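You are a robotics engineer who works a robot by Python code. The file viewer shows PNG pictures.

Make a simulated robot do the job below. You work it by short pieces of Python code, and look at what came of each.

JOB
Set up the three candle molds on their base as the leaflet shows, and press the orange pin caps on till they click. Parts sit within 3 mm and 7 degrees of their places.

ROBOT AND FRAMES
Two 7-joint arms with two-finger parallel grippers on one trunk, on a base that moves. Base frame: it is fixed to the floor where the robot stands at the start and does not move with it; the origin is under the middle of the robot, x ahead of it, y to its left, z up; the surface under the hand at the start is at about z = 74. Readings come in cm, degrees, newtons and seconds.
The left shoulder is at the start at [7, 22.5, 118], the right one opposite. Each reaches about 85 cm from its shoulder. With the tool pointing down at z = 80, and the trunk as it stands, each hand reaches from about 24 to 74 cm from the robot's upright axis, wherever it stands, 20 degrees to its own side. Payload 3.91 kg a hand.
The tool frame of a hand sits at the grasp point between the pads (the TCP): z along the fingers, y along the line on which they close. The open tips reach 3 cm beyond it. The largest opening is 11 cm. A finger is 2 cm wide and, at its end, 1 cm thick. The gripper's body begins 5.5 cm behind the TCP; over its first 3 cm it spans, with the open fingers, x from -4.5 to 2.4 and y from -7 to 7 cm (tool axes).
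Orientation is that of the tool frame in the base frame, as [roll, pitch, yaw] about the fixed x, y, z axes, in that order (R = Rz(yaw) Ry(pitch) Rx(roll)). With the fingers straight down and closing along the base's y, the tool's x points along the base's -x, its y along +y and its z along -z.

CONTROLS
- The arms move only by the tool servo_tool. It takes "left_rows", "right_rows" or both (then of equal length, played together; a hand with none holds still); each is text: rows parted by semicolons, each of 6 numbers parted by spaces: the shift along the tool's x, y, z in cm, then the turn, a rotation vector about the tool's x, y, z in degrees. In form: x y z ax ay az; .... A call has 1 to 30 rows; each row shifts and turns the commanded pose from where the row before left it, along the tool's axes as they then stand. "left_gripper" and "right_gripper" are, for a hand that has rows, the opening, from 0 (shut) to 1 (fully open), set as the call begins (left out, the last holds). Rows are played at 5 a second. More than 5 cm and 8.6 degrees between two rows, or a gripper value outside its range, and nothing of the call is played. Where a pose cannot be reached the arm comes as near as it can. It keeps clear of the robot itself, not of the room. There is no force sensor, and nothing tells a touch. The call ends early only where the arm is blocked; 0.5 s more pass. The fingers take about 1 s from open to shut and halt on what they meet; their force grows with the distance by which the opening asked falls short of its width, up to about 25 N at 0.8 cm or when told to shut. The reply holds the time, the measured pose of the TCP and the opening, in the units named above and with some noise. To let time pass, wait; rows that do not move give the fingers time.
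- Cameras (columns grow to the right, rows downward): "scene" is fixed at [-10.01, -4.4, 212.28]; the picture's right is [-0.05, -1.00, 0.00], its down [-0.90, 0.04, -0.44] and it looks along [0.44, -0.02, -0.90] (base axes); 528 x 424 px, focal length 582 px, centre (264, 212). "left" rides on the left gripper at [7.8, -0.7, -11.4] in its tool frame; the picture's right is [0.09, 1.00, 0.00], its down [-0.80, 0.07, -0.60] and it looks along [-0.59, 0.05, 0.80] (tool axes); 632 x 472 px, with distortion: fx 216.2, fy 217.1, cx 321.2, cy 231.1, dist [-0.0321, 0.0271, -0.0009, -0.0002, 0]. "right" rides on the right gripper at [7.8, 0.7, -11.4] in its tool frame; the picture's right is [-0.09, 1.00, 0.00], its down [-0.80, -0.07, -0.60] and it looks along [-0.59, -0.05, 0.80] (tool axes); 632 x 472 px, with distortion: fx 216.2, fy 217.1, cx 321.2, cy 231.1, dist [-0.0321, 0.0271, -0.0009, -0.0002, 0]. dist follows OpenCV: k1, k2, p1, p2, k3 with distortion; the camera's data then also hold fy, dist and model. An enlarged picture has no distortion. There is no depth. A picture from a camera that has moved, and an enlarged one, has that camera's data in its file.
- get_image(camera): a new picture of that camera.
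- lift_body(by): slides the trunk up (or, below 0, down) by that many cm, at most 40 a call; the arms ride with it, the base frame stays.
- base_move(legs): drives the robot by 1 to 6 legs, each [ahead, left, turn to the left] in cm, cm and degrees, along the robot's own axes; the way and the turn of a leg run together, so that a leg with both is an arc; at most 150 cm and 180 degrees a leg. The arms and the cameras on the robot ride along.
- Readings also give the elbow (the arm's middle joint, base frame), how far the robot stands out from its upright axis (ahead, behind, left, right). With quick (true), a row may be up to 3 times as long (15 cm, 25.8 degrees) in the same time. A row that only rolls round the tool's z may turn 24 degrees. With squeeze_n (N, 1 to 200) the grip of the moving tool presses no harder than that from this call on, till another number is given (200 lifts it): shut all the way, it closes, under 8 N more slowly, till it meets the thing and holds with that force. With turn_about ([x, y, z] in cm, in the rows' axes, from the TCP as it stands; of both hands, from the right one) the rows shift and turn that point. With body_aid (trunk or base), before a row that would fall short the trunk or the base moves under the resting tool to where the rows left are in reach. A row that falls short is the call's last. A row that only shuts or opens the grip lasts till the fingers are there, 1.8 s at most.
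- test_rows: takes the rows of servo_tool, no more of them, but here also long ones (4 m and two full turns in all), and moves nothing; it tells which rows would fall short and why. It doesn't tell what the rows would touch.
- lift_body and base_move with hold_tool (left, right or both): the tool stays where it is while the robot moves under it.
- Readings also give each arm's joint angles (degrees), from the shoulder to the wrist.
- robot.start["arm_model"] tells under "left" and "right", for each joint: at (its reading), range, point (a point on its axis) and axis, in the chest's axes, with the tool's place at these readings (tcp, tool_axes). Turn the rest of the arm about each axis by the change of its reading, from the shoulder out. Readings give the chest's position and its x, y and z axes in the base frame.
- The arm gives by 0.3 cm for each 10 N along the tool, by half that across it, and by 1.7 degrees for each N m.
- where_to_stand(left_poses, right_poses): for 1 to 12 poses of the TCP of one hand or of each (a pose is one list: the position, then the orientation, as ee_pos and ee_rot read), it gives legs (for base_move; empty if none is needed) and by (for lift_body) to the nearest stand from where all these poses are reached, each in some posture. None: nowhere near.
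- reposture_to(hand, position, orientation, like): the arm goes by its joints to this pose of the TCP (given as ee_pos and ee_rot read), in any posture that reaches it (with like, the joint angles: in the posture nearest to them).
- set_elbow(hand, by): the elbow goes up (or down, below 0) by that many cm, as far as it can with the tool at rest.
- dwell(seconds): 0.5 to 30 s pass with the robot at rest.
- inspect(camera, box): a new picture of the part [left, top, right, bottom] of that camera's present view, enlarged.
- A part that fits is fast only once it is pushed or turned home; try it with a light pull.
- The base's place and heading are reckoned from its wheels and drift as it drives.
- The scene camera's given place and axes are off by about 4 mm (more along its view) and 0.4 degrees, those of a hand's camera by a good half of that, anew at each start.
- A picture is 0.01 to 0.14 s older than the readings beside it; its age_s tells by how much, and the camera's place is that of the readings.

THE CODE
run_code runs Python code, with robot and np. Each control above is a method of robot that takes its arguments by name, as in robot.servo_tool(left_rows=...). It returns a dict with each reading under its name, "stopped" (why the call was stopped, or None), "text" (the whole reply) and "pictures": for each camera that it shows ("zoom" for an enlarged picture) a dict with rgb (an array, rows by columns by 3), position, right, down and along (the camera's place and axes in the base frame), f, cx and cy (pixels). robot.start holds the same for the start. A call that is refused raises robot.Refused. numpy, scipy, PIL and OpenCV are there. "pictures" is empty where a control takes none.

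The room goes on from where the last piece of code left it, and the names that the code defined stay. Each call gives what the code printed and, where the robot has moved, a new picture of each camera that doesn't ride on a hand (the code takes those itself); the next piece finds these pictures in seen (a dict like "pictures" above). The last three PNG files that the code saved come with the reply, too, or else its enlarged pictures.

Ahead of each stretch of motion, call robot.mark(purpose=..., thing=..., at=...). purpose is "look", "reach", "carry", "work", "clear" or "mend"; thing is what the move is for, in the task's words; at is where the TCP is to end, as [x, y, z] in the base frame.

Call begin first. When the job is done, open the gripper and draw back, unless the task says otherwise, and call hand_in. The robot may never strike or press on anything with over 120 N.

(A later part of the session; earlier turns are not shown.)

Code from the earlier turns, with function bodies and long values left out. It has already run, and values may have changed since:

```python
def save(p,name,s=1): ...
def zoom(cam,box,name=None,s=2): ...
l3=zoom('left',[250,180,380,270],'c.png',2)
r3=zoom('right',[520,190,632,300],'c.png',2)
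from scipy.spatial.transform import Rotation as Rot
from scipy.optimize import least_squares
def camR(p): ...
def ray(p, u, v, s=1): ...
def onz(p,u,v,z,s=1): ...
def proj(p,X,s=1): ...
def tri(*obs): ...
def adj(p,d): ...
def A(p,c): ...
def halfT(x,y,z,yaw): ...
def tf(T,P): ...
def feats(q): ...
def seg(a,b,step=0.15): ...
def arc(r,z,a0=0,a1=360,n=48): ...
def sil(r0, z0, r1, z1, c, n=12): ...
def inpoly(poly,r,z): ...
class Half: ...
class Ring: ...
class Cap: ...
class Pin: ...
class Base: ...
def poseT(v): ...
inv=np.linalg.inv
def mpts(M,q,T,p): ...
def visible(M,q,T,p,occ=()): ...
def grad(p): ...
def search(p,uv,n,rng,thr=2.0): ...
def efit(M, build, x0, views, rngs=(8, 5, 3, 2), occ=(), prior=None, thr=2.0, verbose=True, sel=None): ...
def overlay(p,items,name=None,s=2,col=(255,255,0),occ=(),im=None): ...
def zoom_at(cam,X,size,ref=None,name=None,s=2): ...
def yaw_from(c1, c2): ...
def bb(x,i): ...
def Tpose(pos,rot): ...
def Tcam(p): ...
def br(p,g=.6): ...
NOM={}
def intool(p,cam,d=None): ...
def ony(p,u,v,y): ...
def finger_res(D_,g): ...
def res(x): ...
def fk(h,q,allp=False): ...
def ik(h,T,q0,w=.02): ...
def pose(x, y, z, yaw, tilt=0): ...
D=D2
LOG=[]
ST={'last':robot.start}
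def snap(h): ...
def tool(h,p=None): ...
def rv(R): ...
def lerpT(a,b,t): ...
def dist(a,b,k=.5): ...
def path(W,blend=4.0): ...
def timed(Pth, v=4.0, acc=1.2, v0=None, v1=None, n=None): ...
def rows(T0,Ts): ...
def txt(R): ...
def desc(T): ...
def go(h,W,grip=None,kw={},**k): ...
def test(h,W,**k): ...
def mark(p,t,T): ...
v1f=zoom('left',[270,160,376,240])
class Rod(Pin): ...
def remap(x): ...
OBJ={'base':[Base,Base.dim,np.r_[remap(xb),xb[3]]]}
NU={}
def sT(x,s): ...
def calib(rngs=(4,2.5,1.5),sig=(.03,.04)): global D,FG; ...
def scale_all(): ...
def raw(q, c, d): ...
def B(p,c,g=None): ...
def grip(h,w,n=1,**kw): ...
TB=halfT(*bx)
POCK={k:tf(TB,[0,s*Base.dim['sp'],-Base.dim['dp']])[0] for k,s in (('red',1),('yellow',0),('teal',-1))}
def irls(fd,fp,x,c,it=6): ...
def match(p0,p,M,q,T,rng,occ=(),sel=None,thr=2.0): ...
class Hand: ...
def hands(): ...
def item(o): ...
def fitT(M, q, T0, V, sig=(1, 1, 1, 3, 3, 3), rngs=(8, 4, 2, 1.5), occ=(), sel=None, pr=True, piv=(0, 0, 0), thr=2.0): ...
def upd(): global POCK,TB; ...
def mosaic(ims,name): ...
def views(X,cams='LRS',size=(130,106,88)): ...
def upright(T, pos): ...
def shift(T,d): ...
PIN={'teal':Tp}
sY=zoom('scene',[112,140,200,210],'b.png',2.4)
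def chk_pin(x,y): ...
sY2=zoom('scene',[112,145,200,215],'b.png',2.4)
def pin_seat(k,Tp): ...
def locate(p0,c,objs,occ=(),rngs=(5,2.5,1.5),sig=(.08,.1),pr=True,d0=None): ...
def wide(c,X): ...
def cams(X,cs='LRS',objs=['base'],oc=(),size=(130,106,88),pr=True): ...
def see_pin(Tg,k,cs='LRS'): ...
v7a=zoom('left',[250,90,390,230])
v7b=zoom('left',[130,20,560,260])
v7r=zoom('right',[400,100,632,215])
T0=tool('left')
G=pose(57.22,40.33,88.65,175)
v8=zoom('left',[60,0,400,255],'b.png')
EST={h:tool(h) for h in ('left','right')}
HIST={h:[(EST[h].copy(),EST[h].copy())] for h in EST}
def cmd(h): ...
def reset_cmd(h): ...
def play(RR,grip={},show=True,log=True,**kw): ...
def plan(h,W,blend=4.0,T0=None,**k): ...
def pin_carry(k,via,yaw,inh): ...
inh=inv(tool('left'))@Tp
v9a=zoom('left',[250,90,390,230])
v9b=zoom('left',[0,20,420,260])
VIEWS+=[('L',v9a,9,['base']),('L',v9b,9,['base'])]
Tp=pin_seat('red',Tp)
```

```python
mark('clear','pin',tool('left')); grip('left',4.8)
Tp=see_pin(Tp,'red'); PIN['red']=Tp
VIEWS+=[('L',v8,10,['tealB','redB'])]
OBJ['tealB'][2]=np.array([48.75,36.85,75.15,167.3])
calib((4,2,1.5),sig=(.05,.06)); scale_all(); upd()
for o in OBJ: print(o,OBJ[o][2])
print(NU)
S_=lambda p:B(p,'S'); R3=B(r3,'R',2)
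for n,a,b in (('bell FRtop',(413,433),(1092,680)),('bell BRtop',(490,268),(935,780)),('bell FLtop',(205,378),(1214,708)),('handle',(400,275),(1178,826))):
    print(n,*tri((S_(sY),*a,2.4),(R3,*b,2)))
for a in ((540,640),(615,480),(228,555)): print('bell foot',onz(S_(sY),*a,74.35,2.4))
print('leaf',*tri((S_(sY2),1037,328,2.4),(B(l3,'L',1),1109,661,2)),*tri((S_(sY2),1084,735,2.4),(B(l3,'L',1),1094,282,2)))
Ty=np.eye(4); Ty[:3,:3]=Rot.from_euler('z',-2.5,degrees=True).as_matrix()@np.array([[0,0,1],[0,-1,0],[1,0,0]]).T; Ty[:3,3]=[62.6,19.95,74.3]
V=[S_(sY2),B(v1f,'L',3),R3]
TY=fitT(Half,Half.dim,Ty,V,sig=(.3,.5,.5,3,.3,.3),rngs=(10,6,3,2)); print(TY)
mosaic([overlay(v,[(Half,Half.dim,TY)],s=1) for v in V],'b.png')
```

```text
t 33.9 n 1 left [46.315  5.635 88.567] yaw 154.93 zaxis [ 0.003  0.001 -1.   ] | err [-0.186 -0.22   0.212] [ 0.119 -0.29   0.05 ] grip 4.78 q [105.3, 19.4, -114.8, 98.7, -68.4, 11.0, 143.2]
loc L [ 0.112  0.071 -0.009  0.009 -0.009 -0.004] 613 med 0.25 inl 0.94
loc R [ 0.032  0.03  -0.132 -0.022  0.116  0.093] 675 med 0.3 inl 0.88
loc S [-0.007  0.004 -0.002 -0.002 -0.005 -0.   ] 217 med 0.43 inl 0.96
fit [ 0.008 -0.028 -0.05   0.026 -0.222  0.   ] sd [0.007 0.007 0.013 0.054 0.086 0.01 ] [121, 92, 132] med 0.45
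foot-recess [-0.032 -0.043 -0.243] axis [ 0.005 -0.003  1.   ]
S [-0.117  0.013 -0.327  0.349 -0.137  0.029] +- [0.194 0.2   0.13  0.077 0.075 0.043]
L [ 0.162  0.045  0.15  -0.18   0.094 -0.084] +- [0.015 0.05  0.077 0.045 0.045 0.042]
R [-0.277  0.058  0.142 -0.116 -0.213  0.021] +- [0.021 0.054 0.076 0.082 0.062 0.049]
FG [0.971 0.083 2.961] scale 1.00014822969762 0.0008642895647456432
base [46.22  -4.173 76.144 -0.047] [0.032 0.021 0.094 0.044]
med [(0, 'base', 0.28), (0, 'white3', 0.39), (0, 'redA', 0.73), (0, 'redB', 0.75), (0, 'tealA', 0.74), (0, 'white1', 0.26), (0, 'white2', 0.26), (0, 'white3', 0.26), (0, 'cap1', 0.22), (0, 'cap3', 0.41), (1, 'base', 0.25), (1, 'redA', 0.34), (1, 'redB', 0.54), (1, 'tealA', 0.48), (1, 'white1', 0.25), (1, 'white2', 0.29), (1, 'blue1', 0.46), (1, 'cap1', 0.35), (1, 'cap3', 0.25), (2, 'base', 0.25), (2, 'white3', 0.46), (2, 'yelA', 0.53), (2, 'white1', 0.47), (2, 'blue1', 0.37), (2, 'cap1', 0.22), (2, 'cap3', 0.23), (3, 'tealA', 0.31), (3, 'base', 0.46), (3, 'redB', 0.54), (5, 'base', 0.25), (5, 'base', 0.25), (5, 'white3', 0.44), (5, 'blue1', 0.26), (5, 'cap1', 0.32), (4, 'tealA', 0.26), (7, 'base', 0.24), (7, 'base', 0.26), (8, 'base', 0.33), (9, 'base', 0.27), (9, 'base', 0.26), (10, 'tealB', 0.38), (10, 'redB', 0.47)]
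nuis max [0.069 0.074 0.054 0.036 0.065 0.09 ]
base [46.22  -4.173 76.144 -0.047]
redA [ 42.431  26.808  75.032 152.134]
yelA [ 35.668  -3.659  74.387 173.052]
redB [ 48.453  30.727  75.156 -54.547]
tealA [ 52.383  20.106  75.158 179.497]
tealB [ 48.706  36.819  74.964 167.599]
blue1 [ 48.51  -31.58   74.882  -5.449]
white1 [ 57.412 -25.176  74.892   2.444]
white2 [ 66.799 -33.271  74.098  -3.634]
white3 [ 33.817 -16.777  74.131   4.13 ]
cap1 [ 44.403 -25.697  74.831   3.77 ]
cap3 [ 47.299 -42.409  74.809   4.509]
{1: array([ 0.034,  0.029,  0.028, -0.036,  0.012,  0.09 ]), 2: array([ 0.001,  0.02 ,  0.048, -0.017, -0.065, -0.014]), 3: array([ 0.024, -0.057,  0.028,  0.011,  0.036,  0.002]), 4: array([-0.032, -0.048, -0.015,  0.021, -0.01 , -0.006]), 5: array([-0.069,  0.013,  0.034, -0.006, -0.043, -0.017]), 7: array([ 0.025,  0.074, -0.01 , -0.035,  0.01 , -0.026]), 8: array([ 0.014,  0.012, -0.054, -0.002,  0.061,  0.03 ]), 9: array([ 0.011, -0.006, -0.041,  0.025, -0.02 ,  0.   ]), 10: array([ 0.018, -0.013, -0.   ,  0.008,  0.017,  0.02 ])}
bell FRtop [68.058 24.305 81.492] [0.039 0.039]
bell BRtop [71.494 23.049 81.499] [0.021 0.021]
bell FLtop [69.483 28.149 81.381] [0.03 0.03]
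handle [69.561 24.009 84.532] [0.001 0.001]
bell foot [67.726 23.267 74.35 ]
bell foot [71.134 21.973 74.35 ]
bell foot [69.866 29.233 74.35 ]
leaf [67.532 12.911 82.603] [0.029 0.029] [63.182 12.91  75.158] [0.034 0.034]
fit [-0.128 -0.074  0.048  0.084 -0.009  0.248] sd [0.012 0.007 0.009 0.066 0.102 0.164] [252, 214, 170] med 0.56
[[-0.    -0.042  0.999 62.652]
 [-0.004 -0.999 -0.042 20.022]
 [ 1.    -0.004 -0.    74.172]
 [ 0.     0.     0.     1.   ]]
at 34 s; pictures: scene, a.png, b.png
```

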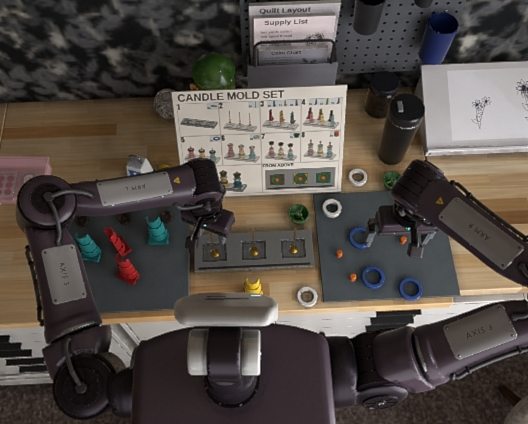

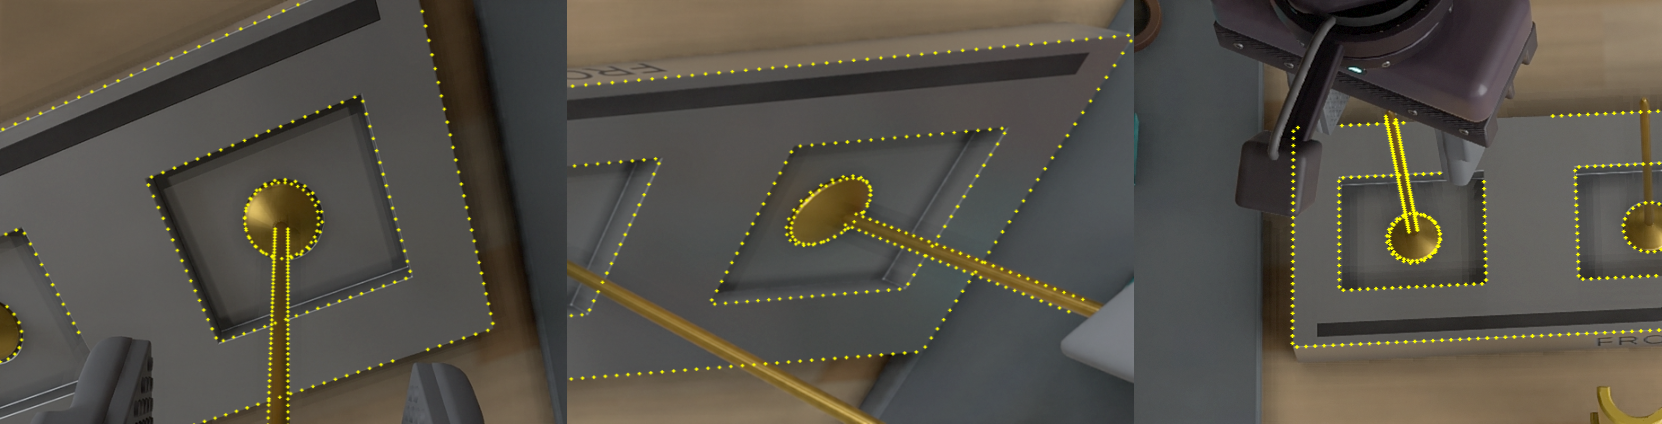

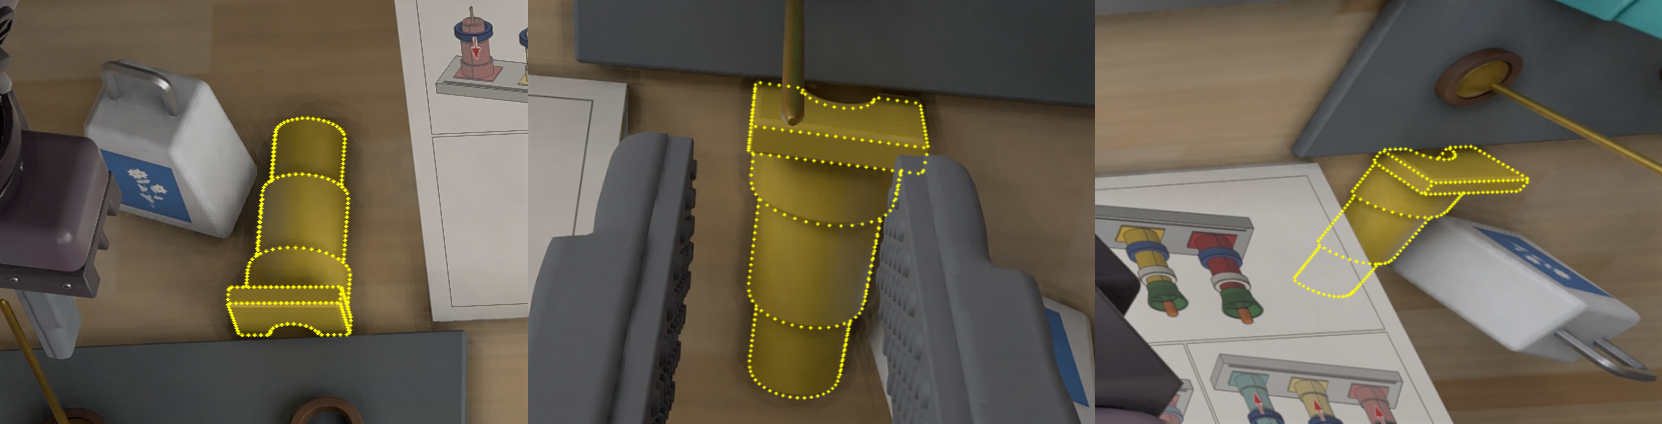

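```python
W={k:halfT(*OBJ[k][2]) for k in ('redA','redB','tealA','tealB','yelA')}; W['yelB']=TY
for k in ('redA','redB','tealA','tealB'): W[k][2,3]=75.1
KIND={k:(Half,Half.dim) for k in W}
for k in PIN: W['pin_'+k]=halfT(*PIN[k][:3,3],0); KIND['pin_'+k]=(Pin,Pin.dim)
def cloud(M,q):
    if M is Half:
        P=[arc(r,z,-90,90,11)[0] for r,z0,z1 in ((q['r1'],0,q['h1']),(q['r2'],q['h1'],q['h2']),(q['r3'],q['h2'],q['h3'])) for z in np.linspace(z0,z1,6)]
        P+=[np.array([[0,s*r,z] for s in (1,-1) for r,z in ((q['r3'],q['h3']),(q['r3'],9),(q['r3'],8),(q['r2'],q['h2']),(q['r1'],q['h1']))]),np.array([[a,b,z] for a in (0,1.5,q['d']) for b in (-q['w'],0,q['w']) for z in (0,q['t'])])]
        return np.vstack(P)
    if M is Pin: return np.array([[0,0,z] for z in np.linspace(0,13.5,28)])
    if M is Ring: return np.vstack([arc(q['ro'],z,n=24)[0] for z in (0,q['h'])])
    if M is Cap: return np.vstack([arc(q['r'],z,n=12)[0] for z in (0,q['h']/2,q['h'])])
    return M.cloud(q)
def grid(a,b,c,n,m): a,b,c=map(np.array,(a,b,c)); return np.array([a+(b-a)*i+(c-a)*j for i in np.linspace(0,1,n) for j in np.linspace(0,1,m)])
STATIC={'leaflet':grid((62.5,13.8,74.3),(62.5,-27,74.3),(77.5,13.8,100.2),42,30),
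 'bell':np.vstack([grid((67.7,23.3,74.3),(69.9,29.2,74.3),(68.0,24.0,81.5),7,8),grid((67.7,23.3,74.3),(71.1,22,74.3),(68.0,24.3,81.5),5,8),grid((68,24.3,81.5),(71.5,23,81.5),(69.5,28.2,81.5),4,5),grid((69.3,23.7,84.8),(70.7,27.5,84.8),(69.3,23.7,81.5),5,4)]),
 'base':grid((41.2,-19.2,76.15),(51.2,-19.2,76.15),(41.2,10.9,76.15),11,31)}
def hboxes(g):
    g=g/2; Bx=[]
    for s in (1,-1):
        for (y0,y1,x,z0,z1) in ((g,g+1.05,1.0,.5,3.0),(g,g+1.9,1.15,-5.5,.5)):
            Bx.append(((-x,min(s*y0,s*y1),z0),(x,max(s*y0,s*y1),z1)))
    return Bx+[((-4.5,-7,-11.5),(2.5,7,-5.5)),((-4.8,-4.8,-24),(4.8,4.8,-11.5)),((6,-2.6,-14.8),(10.8,2.6,-10)),((0,-1.7,-15),(8,1.7,-12.5))]
def clear(Ts,g,skip=(),held=None,top=4):
    C={k:tf(W[k],cloud(*KIND[k])) for k in W if k not in skip}; C.update(STATIC); out={}
    Bx=np.array(hboxes(g),float)
    for k,P in C.items():
        m=(99,0,0)
        for i,T in enumerate(Ts):
            Q=tf(inv(T),P); d=np.linalg.norm(np.maximum(np.maximum(Bx[:,0,None]-Q[None],Q[None]-Bx[:,1,None]),0),axis=-1).min(1); m=min(m,(round(float(d.min()),2),i,int(d.argmin())))
            if held is not None: m=min(m,(round(float(np.linalg.norm(Q[:,None]-held[None],axis=-1).min()),2),i,'held')) if round(float(np.linalg.norm(Q[:,None]-held[None],axis=-1).min()),2)<m[0] else m
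        out[k]=m
    print('clear',sorted(out.items(),key=lambda a:a[1][0])[:top],'of',len(Ts))
def dense(h,Wp,blend): return path([cmd(h)]+Wp,blend)[::5]+[Wp[-1]]
def half_grasp(T,side,off):
    # side +1: camera over the round side; -1: over the flat side
    U=np.eye(4); U[:3,:3]=np.diag([side,-side,-1]); U[:3,3]=[off,0,10.75]; return T@U
G=half_grasp(W['redB'],-1,.5); print(desc(G))
T0=cmd('left'); Wp=[shift(T0,[0,0,5.5]),shift(G,[0,0,7]),G]
clear(dense('left',Wp,[2.5,3]),4.8)
Hh=half_grasp(halfT(*POCK['red'],-90),-1,.5)
test('left',Wp+[shift(G,[0,0,14.5]),shift(Hh,[0,0,14.5]),Hh])
mark('reach','red mold half',G)
go('left',Wp,blend=[2.5,3],v1=(1.2,2))
def chk_half(k,h='left',name='a.png',sig=(.3,.3,.03,.1,.1,2)):
    oc=hands(); c=h[0].upper(); X=tf(W[k],cloud(Half,Half.dim)); v=B(zoom_at(h,X,106),c)
    oc2=oc+[(*KIND[j],W[j]) for j in W if j!=k]
    T=fitT(Half,Half.dim,W[k],[v],sig=sig,occ=oc2,rngs=(10,5,2.5,1.5))
    overlay(v,[(Half,Half.dim,T)],name,s=1.6,occ=oc); U=inv(tool(h))@T
    print('in tool: grip point',tf(U,[0,0,9])[0],'foot',U[:3,3],'x axis',U[:3,0],'z axis',U[:3,2]); return U
U=chk_half('redB')
```

```text
[48.743 30.32  85.85 ] yaw 125.45 zaxis [ 0.  0. -1.]
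clear [('redB', (0.73, 74, 2)), ('redA', (1.5, 74, 3)), ('pin_red', (2.13, 18, 2)), ('tealB', (3.06, 74, 0))] of 75
every row is in reach
t 37.5 n 13 left [48.773 30.141 85.997] yaw 125.46 zaxis [ 0.001  0.003 -1.   ] | err [ 0.015 -0.083  0.059] [ 0.093 -0.041  0.009] grip 4.78 q [110.0, 51.2, -128.5, 98.0, -65.8, 9.0, 79.9]
fit [-0.103  0.004  0.07   0.002  0.08   0.577] sd [0.009 0.006 0.017 0.044 0.059 0.231] [230] med 0.59
in tool: grip point [0.75  0.079 1.828] foot [ 0.745  0.054 10.828] x axis [-1.     0.01  -0.001] z axis [ 0.001  0.003 -1.   ]
at 38 s; pictures: scene, a.png
```

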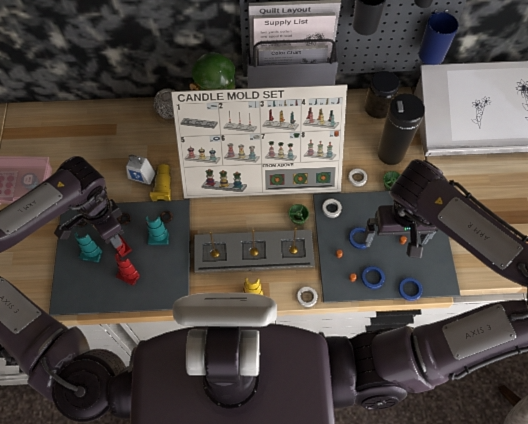

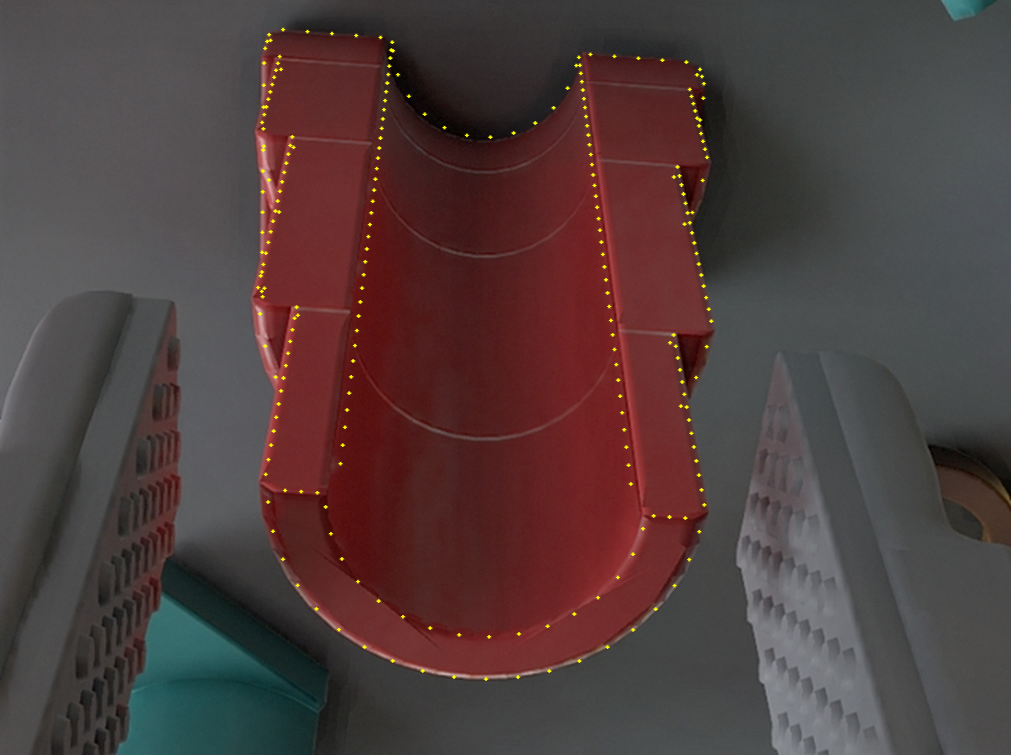

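```python
Half.dim.update(ri=1.125,rt=1.155)
grip('left',0)
def inhand(k,U,h='left',name='a.png',sig=(.3,.3,.05,1.5,1.5,3),M=Half,q=None,rngs=(8,4,2.5,1.5),piv=(0,0,9)):
    q=q or M.dim; Tt=tool(h); oc=hands(); v=B(zoom_at(h,tf(Tt@U,cloud(M,q)),106),h[0].upper())
    T=fitT(M,q,Tt@U,[v],sig=sig,occ=oc,rngs=rngs,piv=piv)
    if name: overlay(v,[(M,q,T)],name,s=1.6,occ=oc)
    U=inv(Tt)@T; print('in tool: grip point',tf(U,piv)[0],'foot',U[:3,3],'x axis',U[:3,0],'z axis',U[:3,2]); return U
U=inhand('redB',U)
```

```text
t 38.7 n 1 left [48.624 30.203 85.958] yaw 125.33 zaxis [-0.001  0.004 -1.   ] | err [-0.135 -0.021  0.02 ] [ 0.162  0.088 -0.123] grip 3.17 q [109.9, 51.3, -128.5, 98.2, -65.8, 8.8, 80.0]
fit [ 0.023 -0.074  0.019  0.245 -0.157  1.245] sd [0.013 0.004 0.02  0.042 0.073 0.269] [204] med 0.34
in tool: grip point [0.726 0.005 1.809] foot [ 0.697  0.02  10.809] x axis [-0.999  0.032 -0.003] z axis [ 0.003 -0.002 -1.   ]
at 39 s; pictures: scene, a.png
```

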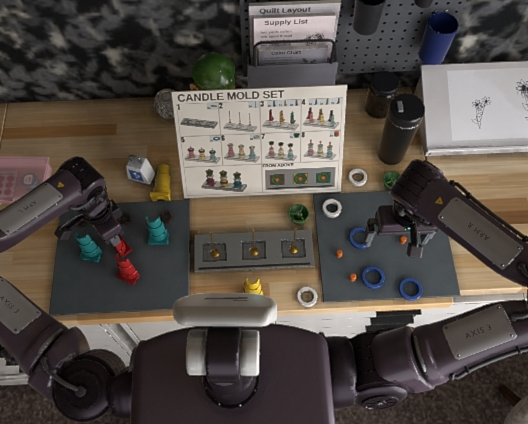

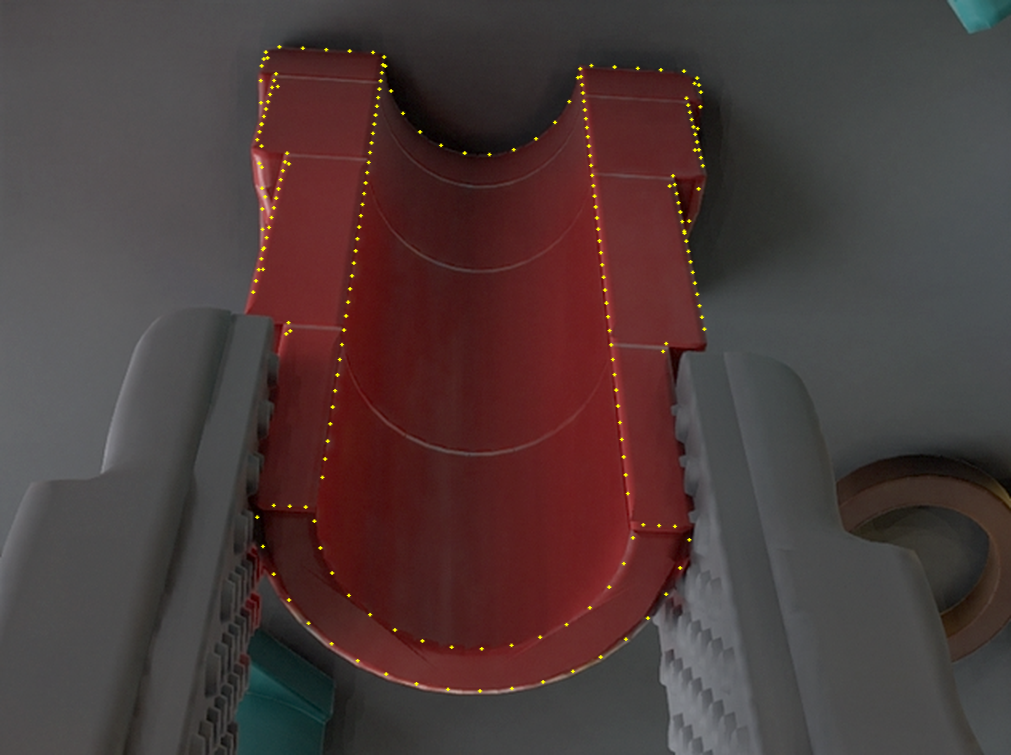

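```python
def half_goal(k,side,dz=0,gap=.035):
    # side -1: right half, +1: left half
    return halfT(*(POCK[k]+TB[:3,1]*side*gap+[0,0,dz]),OBJ['base'][2][3]+90*side)
def see_half(name,k,side,U,h='left',cs='LRS',extra=[]):
    Tg=tool(h)@U; oc=hands(); X=np.array([POCK[k]+[a,b,0.8] for a in (-3.5,3.5) for b in (-3.5,3.5)]+list(tf(Tg,[[0,0,10.3],[1.6,0,10.3]])))
    others=[(*KIND[j],W[j]) for j in W if j!=name and abs(W[j][0,3]-46)<12 and abs(W[j][1,3]+4)<16 and KIND[j][0] is Half]
    V=cams(X,cs,oc=oc+[(Half,Half.dim,Tg)]+others)
    own=[v for v,c in zip(V,cs) if c==h[0].upper()]
    if own: Tg=Tcam(own[0])@inv(NOM[h]@poseT(D[h[0].upper()]))@U
    T=fitT(Half,Half.dim,Tg,V,sig=(.3,.3,.1,1.5,1.5,3),occ=oc+others,rngs=(6,3,2,1.5),piv=(0,0,9))
    mosaic([overlay(v,[(Half,Half.dim,T),item('base')],s=1,occ=oc) for v in V],'a.png'); ST['V']=V
    G=half_goal(k,side); print('foot-goal',T[:3,3]-G[:3,3],'turn',rv(T[:3,:3]@G[:3,:3].T))
    if own:
        U2=NOM[h]@poseT(D[h[0].upper()])@inv(Tcam(own[0]))@T; print('in hand: grip point',tf(U2,[0,0,9])[0],'foot',U2[:3,3],'x',U2[:3,0])
    return T
T0=cmd('left'); H=half_goal('red',-1,1.35)@inv(U)
Wp=[shift(T0,[0,0,14.3]),shift(H,[0,0,13.2]),H]
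clear(dense('left',Wp,[4,4]),3.2,skip=['redB'],held=tf(U,cloud(Half,Half.dim)))
mark('carry','red mold half',H)
go('left',Wp,blend=[4,4],v0=(1.2,.6),v1=(1.5,2))
Th=see_half('redB','red',-1,U)
```

```text
clear [('pin_red', (0.05, 85, 'held')), ('base', (0.5, 105, 'held')), ('redA', (2.26, 0, 3)), ('tealB', (3.01, 0, 'held'))] of 107
t 43.0 n 16 left [46.165  4.952 87.539] yaw 88.19 zaxis [ 0.     0.003 -1.   ] | err [-0.025 -0.076  0.052] [-0.009 -0.071  0.055] grip 3.17 q [108.7, 15.9, -121.1, 98.9, -61.9, 13.9, 79.8]
loc L [-0.051 -0.036  0.083  0.039 -0.009 -0.075] 300 med 0.24 inl 0.94
loc R [ 0.004  0.037 -0.02  -0.034 -0.025  0.059] 590 med 0.26 inl 0.97
loc S [-0.012  0.009 -0.003 -0.005 -0.008 -0.   ] 175 med 0.44 inl 0.94
fit [ 0.008  0.01  -0.012  0.404 -0.827 -1.678] sd [0.008 0.005 0.009 0.086 0.142 0.413] [134, 107, 35] med 0.51
foot-goal [-0.013 -0.268  1.329] turn [-0.824 -0.446 -1.567]
in hand: grip point [0.718 0.015 1.822] foot [ 0.561  0.095 10.82 ] x [-1.     0.002 -0.018]
at 43 s; pictures: scene, a.png
```

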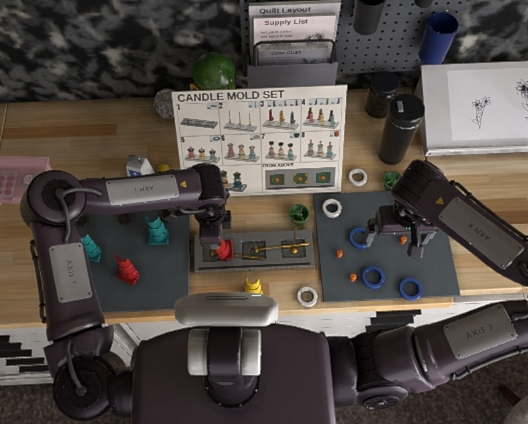

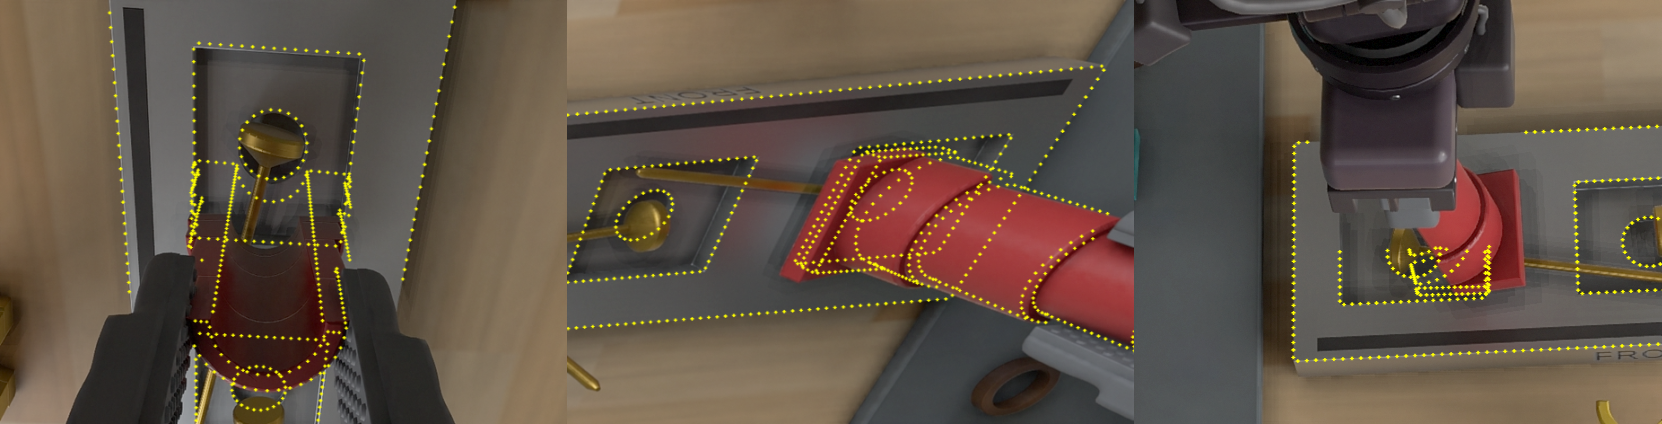

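```python
ms=zoom('scene',[188,205,328,300],'a.png',2.4)
mr=zoom('right',[400,90,632,215],'b.png',2)
ml=zoom('left',[240,90,400,262],'c.png',2)
```

```text
at 43 s; pictures: a.png, b.png, c.png
```

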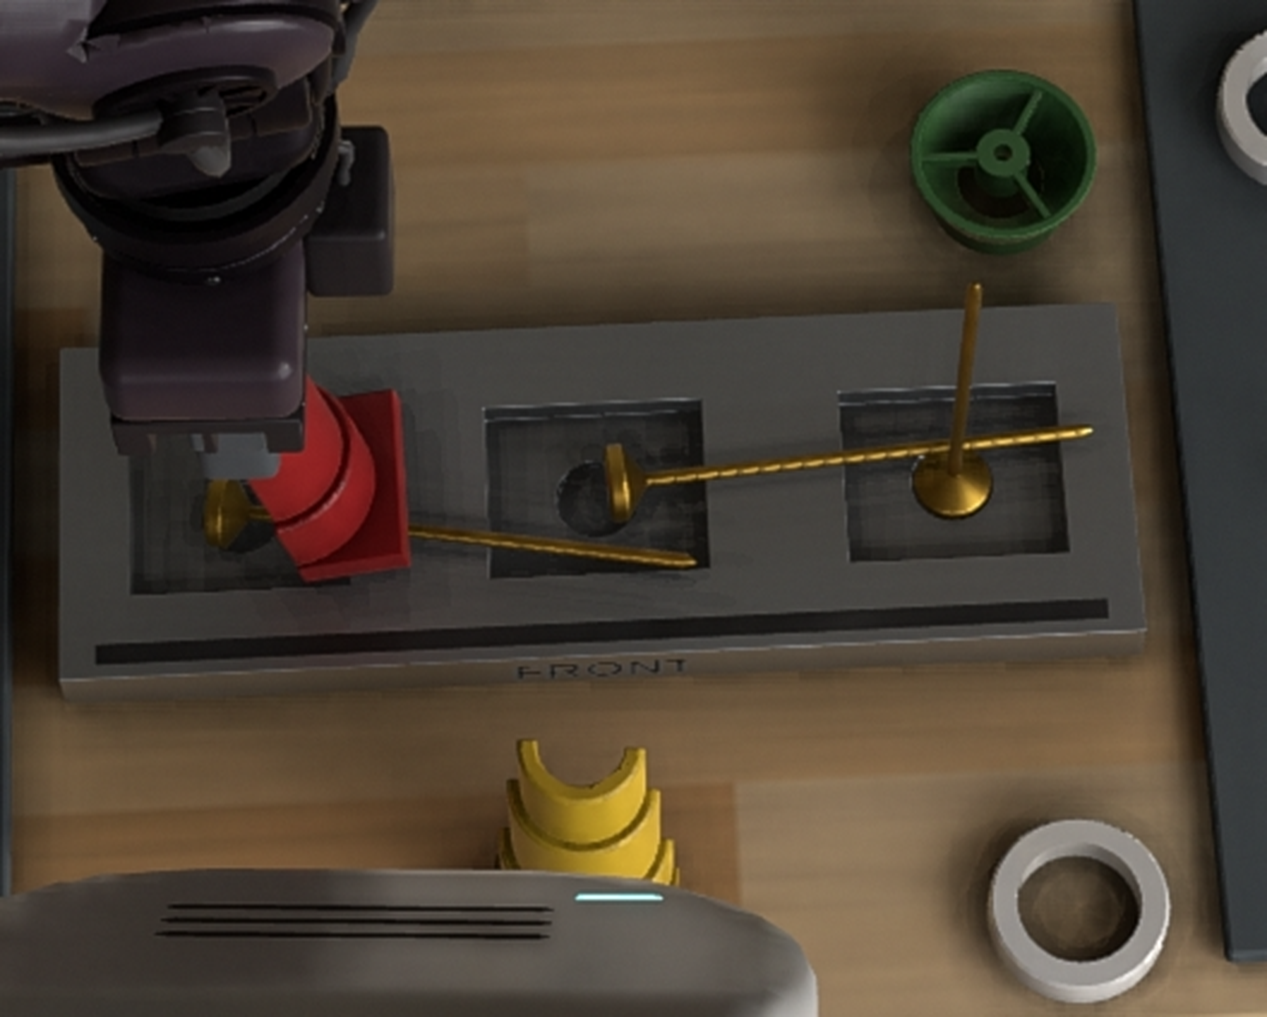

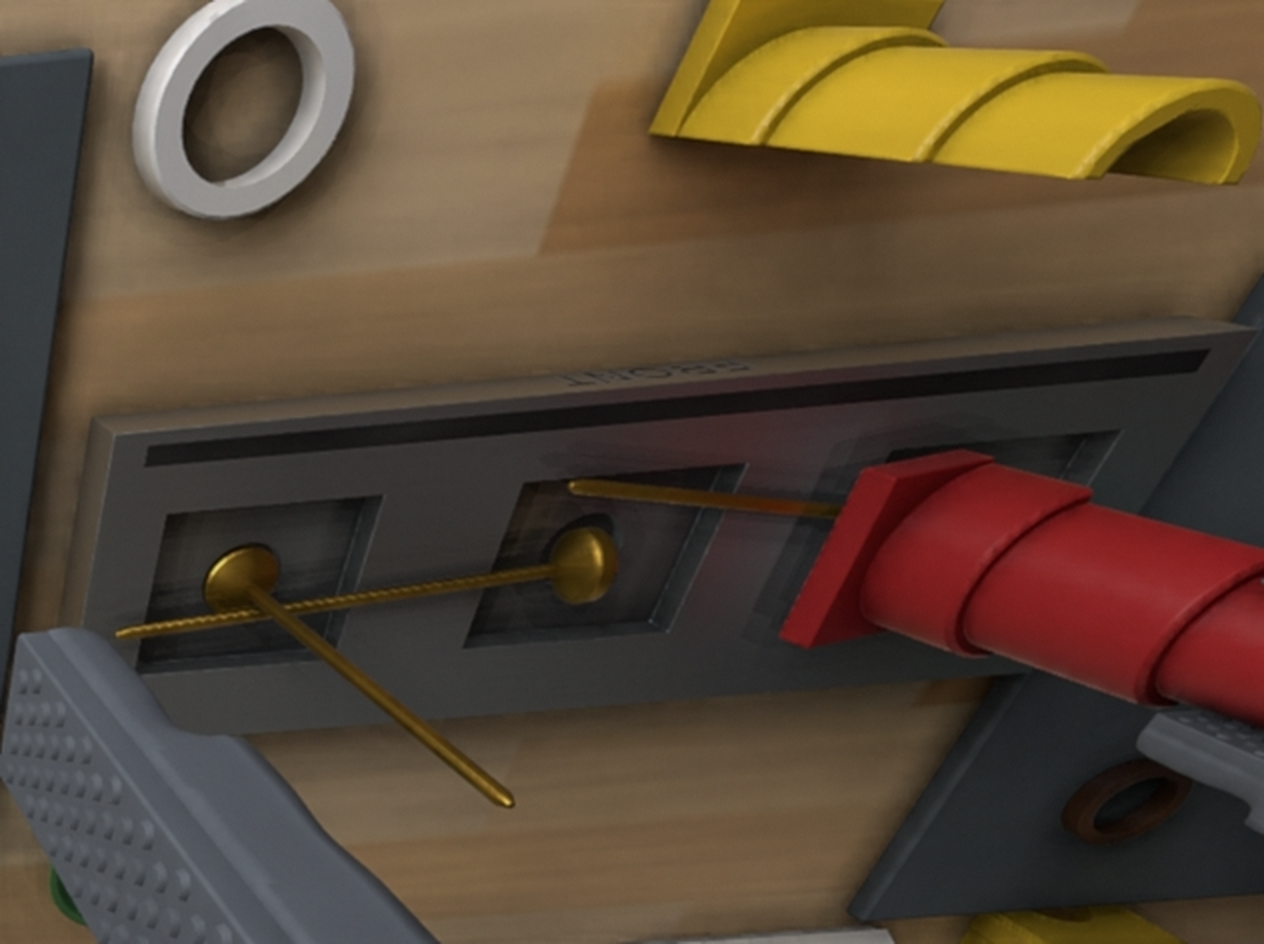

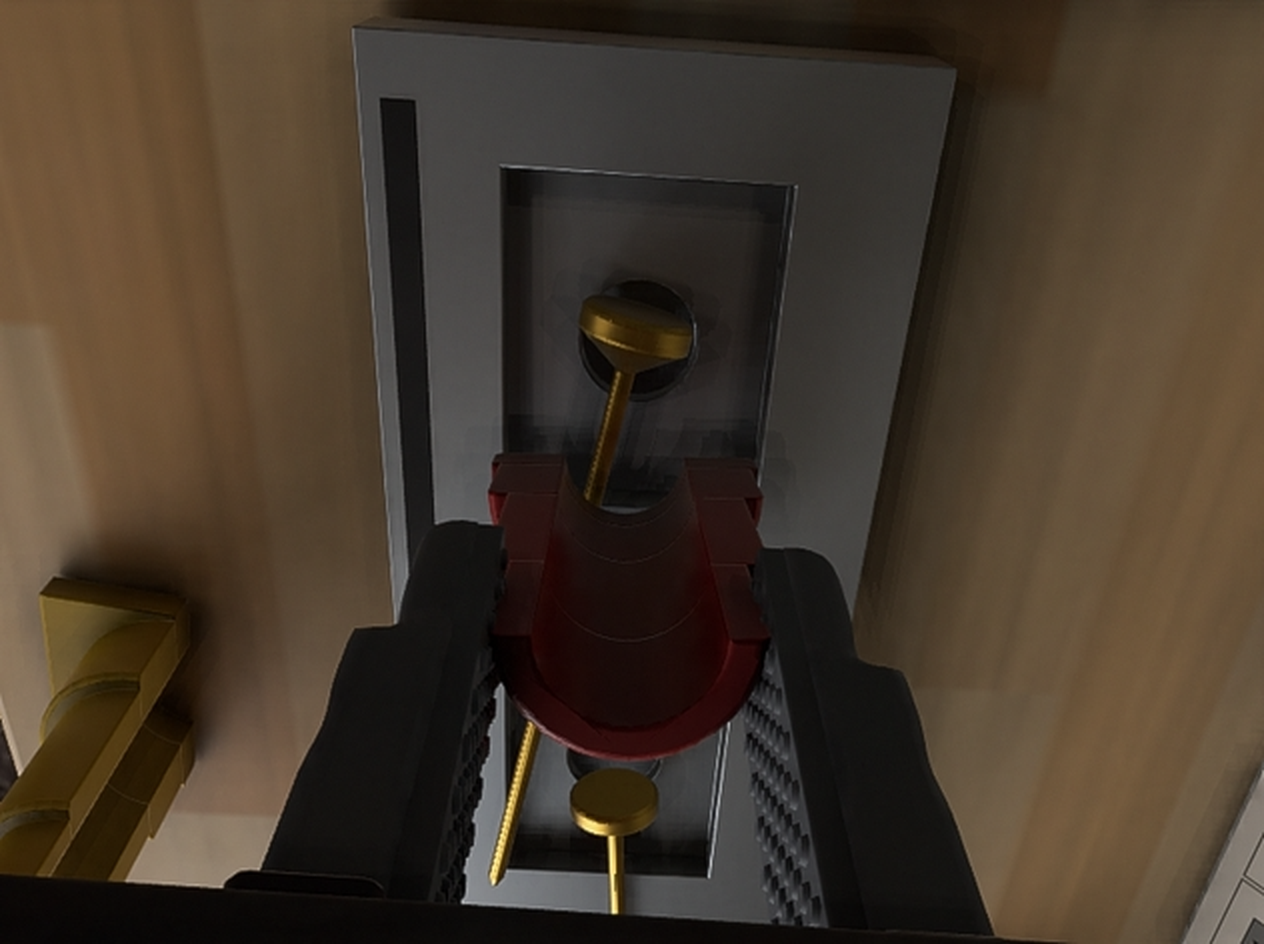

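```python
oc=hands(); Tt=tool('left')
Vm=[locate(ml,'L',['base'],oc),locate(mr,'R',['base'],oc),locate(ms,'S',['base'],oc,sig=(.02,.01),rngs=(2,1.5))]
Tp_=np.eye(4); Tp_[2,3]=9
best=None
c1,e=tri((Vm[1],808,647,2),(Vm[2],392,391,2.4)); c2,e2=tri((Vm[1],876,468,2),(Vm[2],403,553,2.4)); print(c1,e,c2,e2)
for a in np.arange(-16,1,1.):
    T=Tt@U@Tp_@poseT([0,0,0,0,a,0])@inv(Tp_); e=np.linalg.norm(tf(T,[[2.98,2.47,.83],[2.98,-2.47,.83]])-[c1,c2])
    if best is None or e<best[0]: best=(e,a,T)
print(best[:2])
Th=fitT(Half,Half.dim,best[2],Vm,sig=(.3,.3,.3,2,3,3),occ=oc,rngs=(10,6,3,2),piv=(0,0,9)); U=inv(Tt)@Th; print(U, rv(Th[:3,:3]@halfT(0,0,0,-90)[:3,:3].T))
def axisT(foot,tip):
    z=(tip-foot)/np.linalg.norm(tip-foot); x=np.cross([0,0,1.],z) if abs(z[2])<.9 else np.cross([0,1.,0],z); x/=np.linalg.norm(x); T=np.eye(4); T[:3,:3]=np.stack([x,np.cross(z,x),z],1); T[:3,3]=foot; return T
tipR=tri((Vm[2],696,563,2.4),(Vm[1],568,485,2),(Vm[0],493,885,2)); neckR=tri((Vm[2],250,513,2.4),(Vm[0],626,370,2))
tipY=tri((Vm[2],1093,431,2.4),(Vm[1],115,634,2)); neckY=tri((Vm[2],648,479,2.4),(Vm[1],556,570,2))
print(tipR,neckR,tipY,neckY)
class Pin2(Pin):
    @staticmethod
    def edges(q,c): return [arc(q['rf'],.5,n=36),arc(q['rf']-.05,0,n=36)]+sil(q['r'],1.2,q['r'],q['h']-.5,c,50)
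    @staticmethod
    def inside(q,P,e=.03):
        r=np.hypot(P[...,0],P[...,1]);z=P[...,2]; return (z>e)&(((r<q['r']-e)&(z<q['h']))|((r<q['rf']-.06)&(z<.5+(q['rf']-.06-r)*.55-e)))
LP={}
for k,n,t in (('red',neckR[0],tipR[0]),('yellow',neckY[0],tipY[0])):
    d=(t-n)/np.linalg.norm(t-n); T=axisT(t-d*13.5,t)
    LP[k]=fitT(Pin2,Pin.dim,T,Vm,sig=(.3,.3,.3,2,2,.01),occ=oc+[(Half,Half.dim,Th)],rngs=(4,2,1.5),piv=(0,0,7)); print(k,tf(LP[k],[[0,0,0],[0,0,4],[0,0,8],[0,0,13.5]]))
Tteal=fitT(Pin,Pin.dim,W['pin_teal'],Vm[1:],sig=(.2,.2,.05,2,2,.01),occ=oc,rngs=(4,2,1.5)); print('teal',Tteal[:3,3]-POCK['teal'],Tteal[:3,2])
it=[(Half,Half.dim,Th),(Pin,Pin.dim,Tteal)]+[(Pin2,Pin.dim,T) for T in LP.values()]
for v,n,s in zip(Vm,'abc',(1.6,2,2.4)): overlay(v,it,n+'.png',s,occ=oc)
```

```text
loc L [-0.05  -0.036  0.094  0.052 -0.013 -0.048] 214 med 0.24 inl 0.94
loc R [ 0.003  0.034 -0.022 -0.036 -0.027  0.059] 390 med 0.29 inl 0.95
loc S [-0.005  0.007 -0.007 -0.004 -0.004 -0.001] 418 med 0.41 inl 0.95
[48.608  1.383 78.112] [0.001 0.001] [43.791  1.219 77.545] [0.184 0.184]
(np.float64(0.6392533261696522), np.float64(-9.0))
fit [ 0.011 -0.06  -0.042 -0.482 -1.452  0.948] sd [0.008 0.006 0.009 0.074 0.094 0.323] [202, 224, 87] med 0.51
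[[-0.982  0.047  0.185 -0.956]
 [ 0.047  0.999  0.001 -0.062]
 [-0.185  0.01  -0.983 10.695]
 [ 0.     0.     0.     1.   ]] [-10.486   0.459   0.908]
(array([43.42 , -6.817, 77.255]), array([0.015, 0.004, 0.019])) (array([45.978,  5.477, 76.187]), array([0.045, 0.045])) (array([ 47.175, -18.143,  76.357]), array([0.011, 0.011])) (array([46.253, -5.614, 76.529]), array([0.013, 0.013]))
fit [ 0.042 -0.155 -0.011 -0.037  0.302  0.   ] sd [0.011 0.049 0.019 0.505 0.119 0.01 ] [103, 74, 81] med 0.46
red [[46.165  6.349 75.951]
 [45.373  2.443 76.293]
 [44.582 -1.463 76.634]
 [43.494 -6.834 77.103]]
fit [ 0.065 -0.07  -0.143 -0.568  0.108 -0.   ] sd [0.033 0.07  0.012 0.604 0.304 0.01 ] [63, 149, 137] med 0.44
yellow [[ 46.226  -4.532  76.405]
 [ 46.527  -8.521  76.39 ]
 [ 46.828 -12.51   76.374]
 [ 47.242 -17.994  76.353]]
fit [-0.029 -0.029 -0.002 -0.008 -0.085  0.   ] sd [0.018 0.016 0.035 0.127 0.141 0.01 ] [134, 134] med 0.25
teal [ 0.037 -0.012 -0.232] [-0.001  0.     1.   ]
at 43 s; pictures: a.png, b.png, c.png
```

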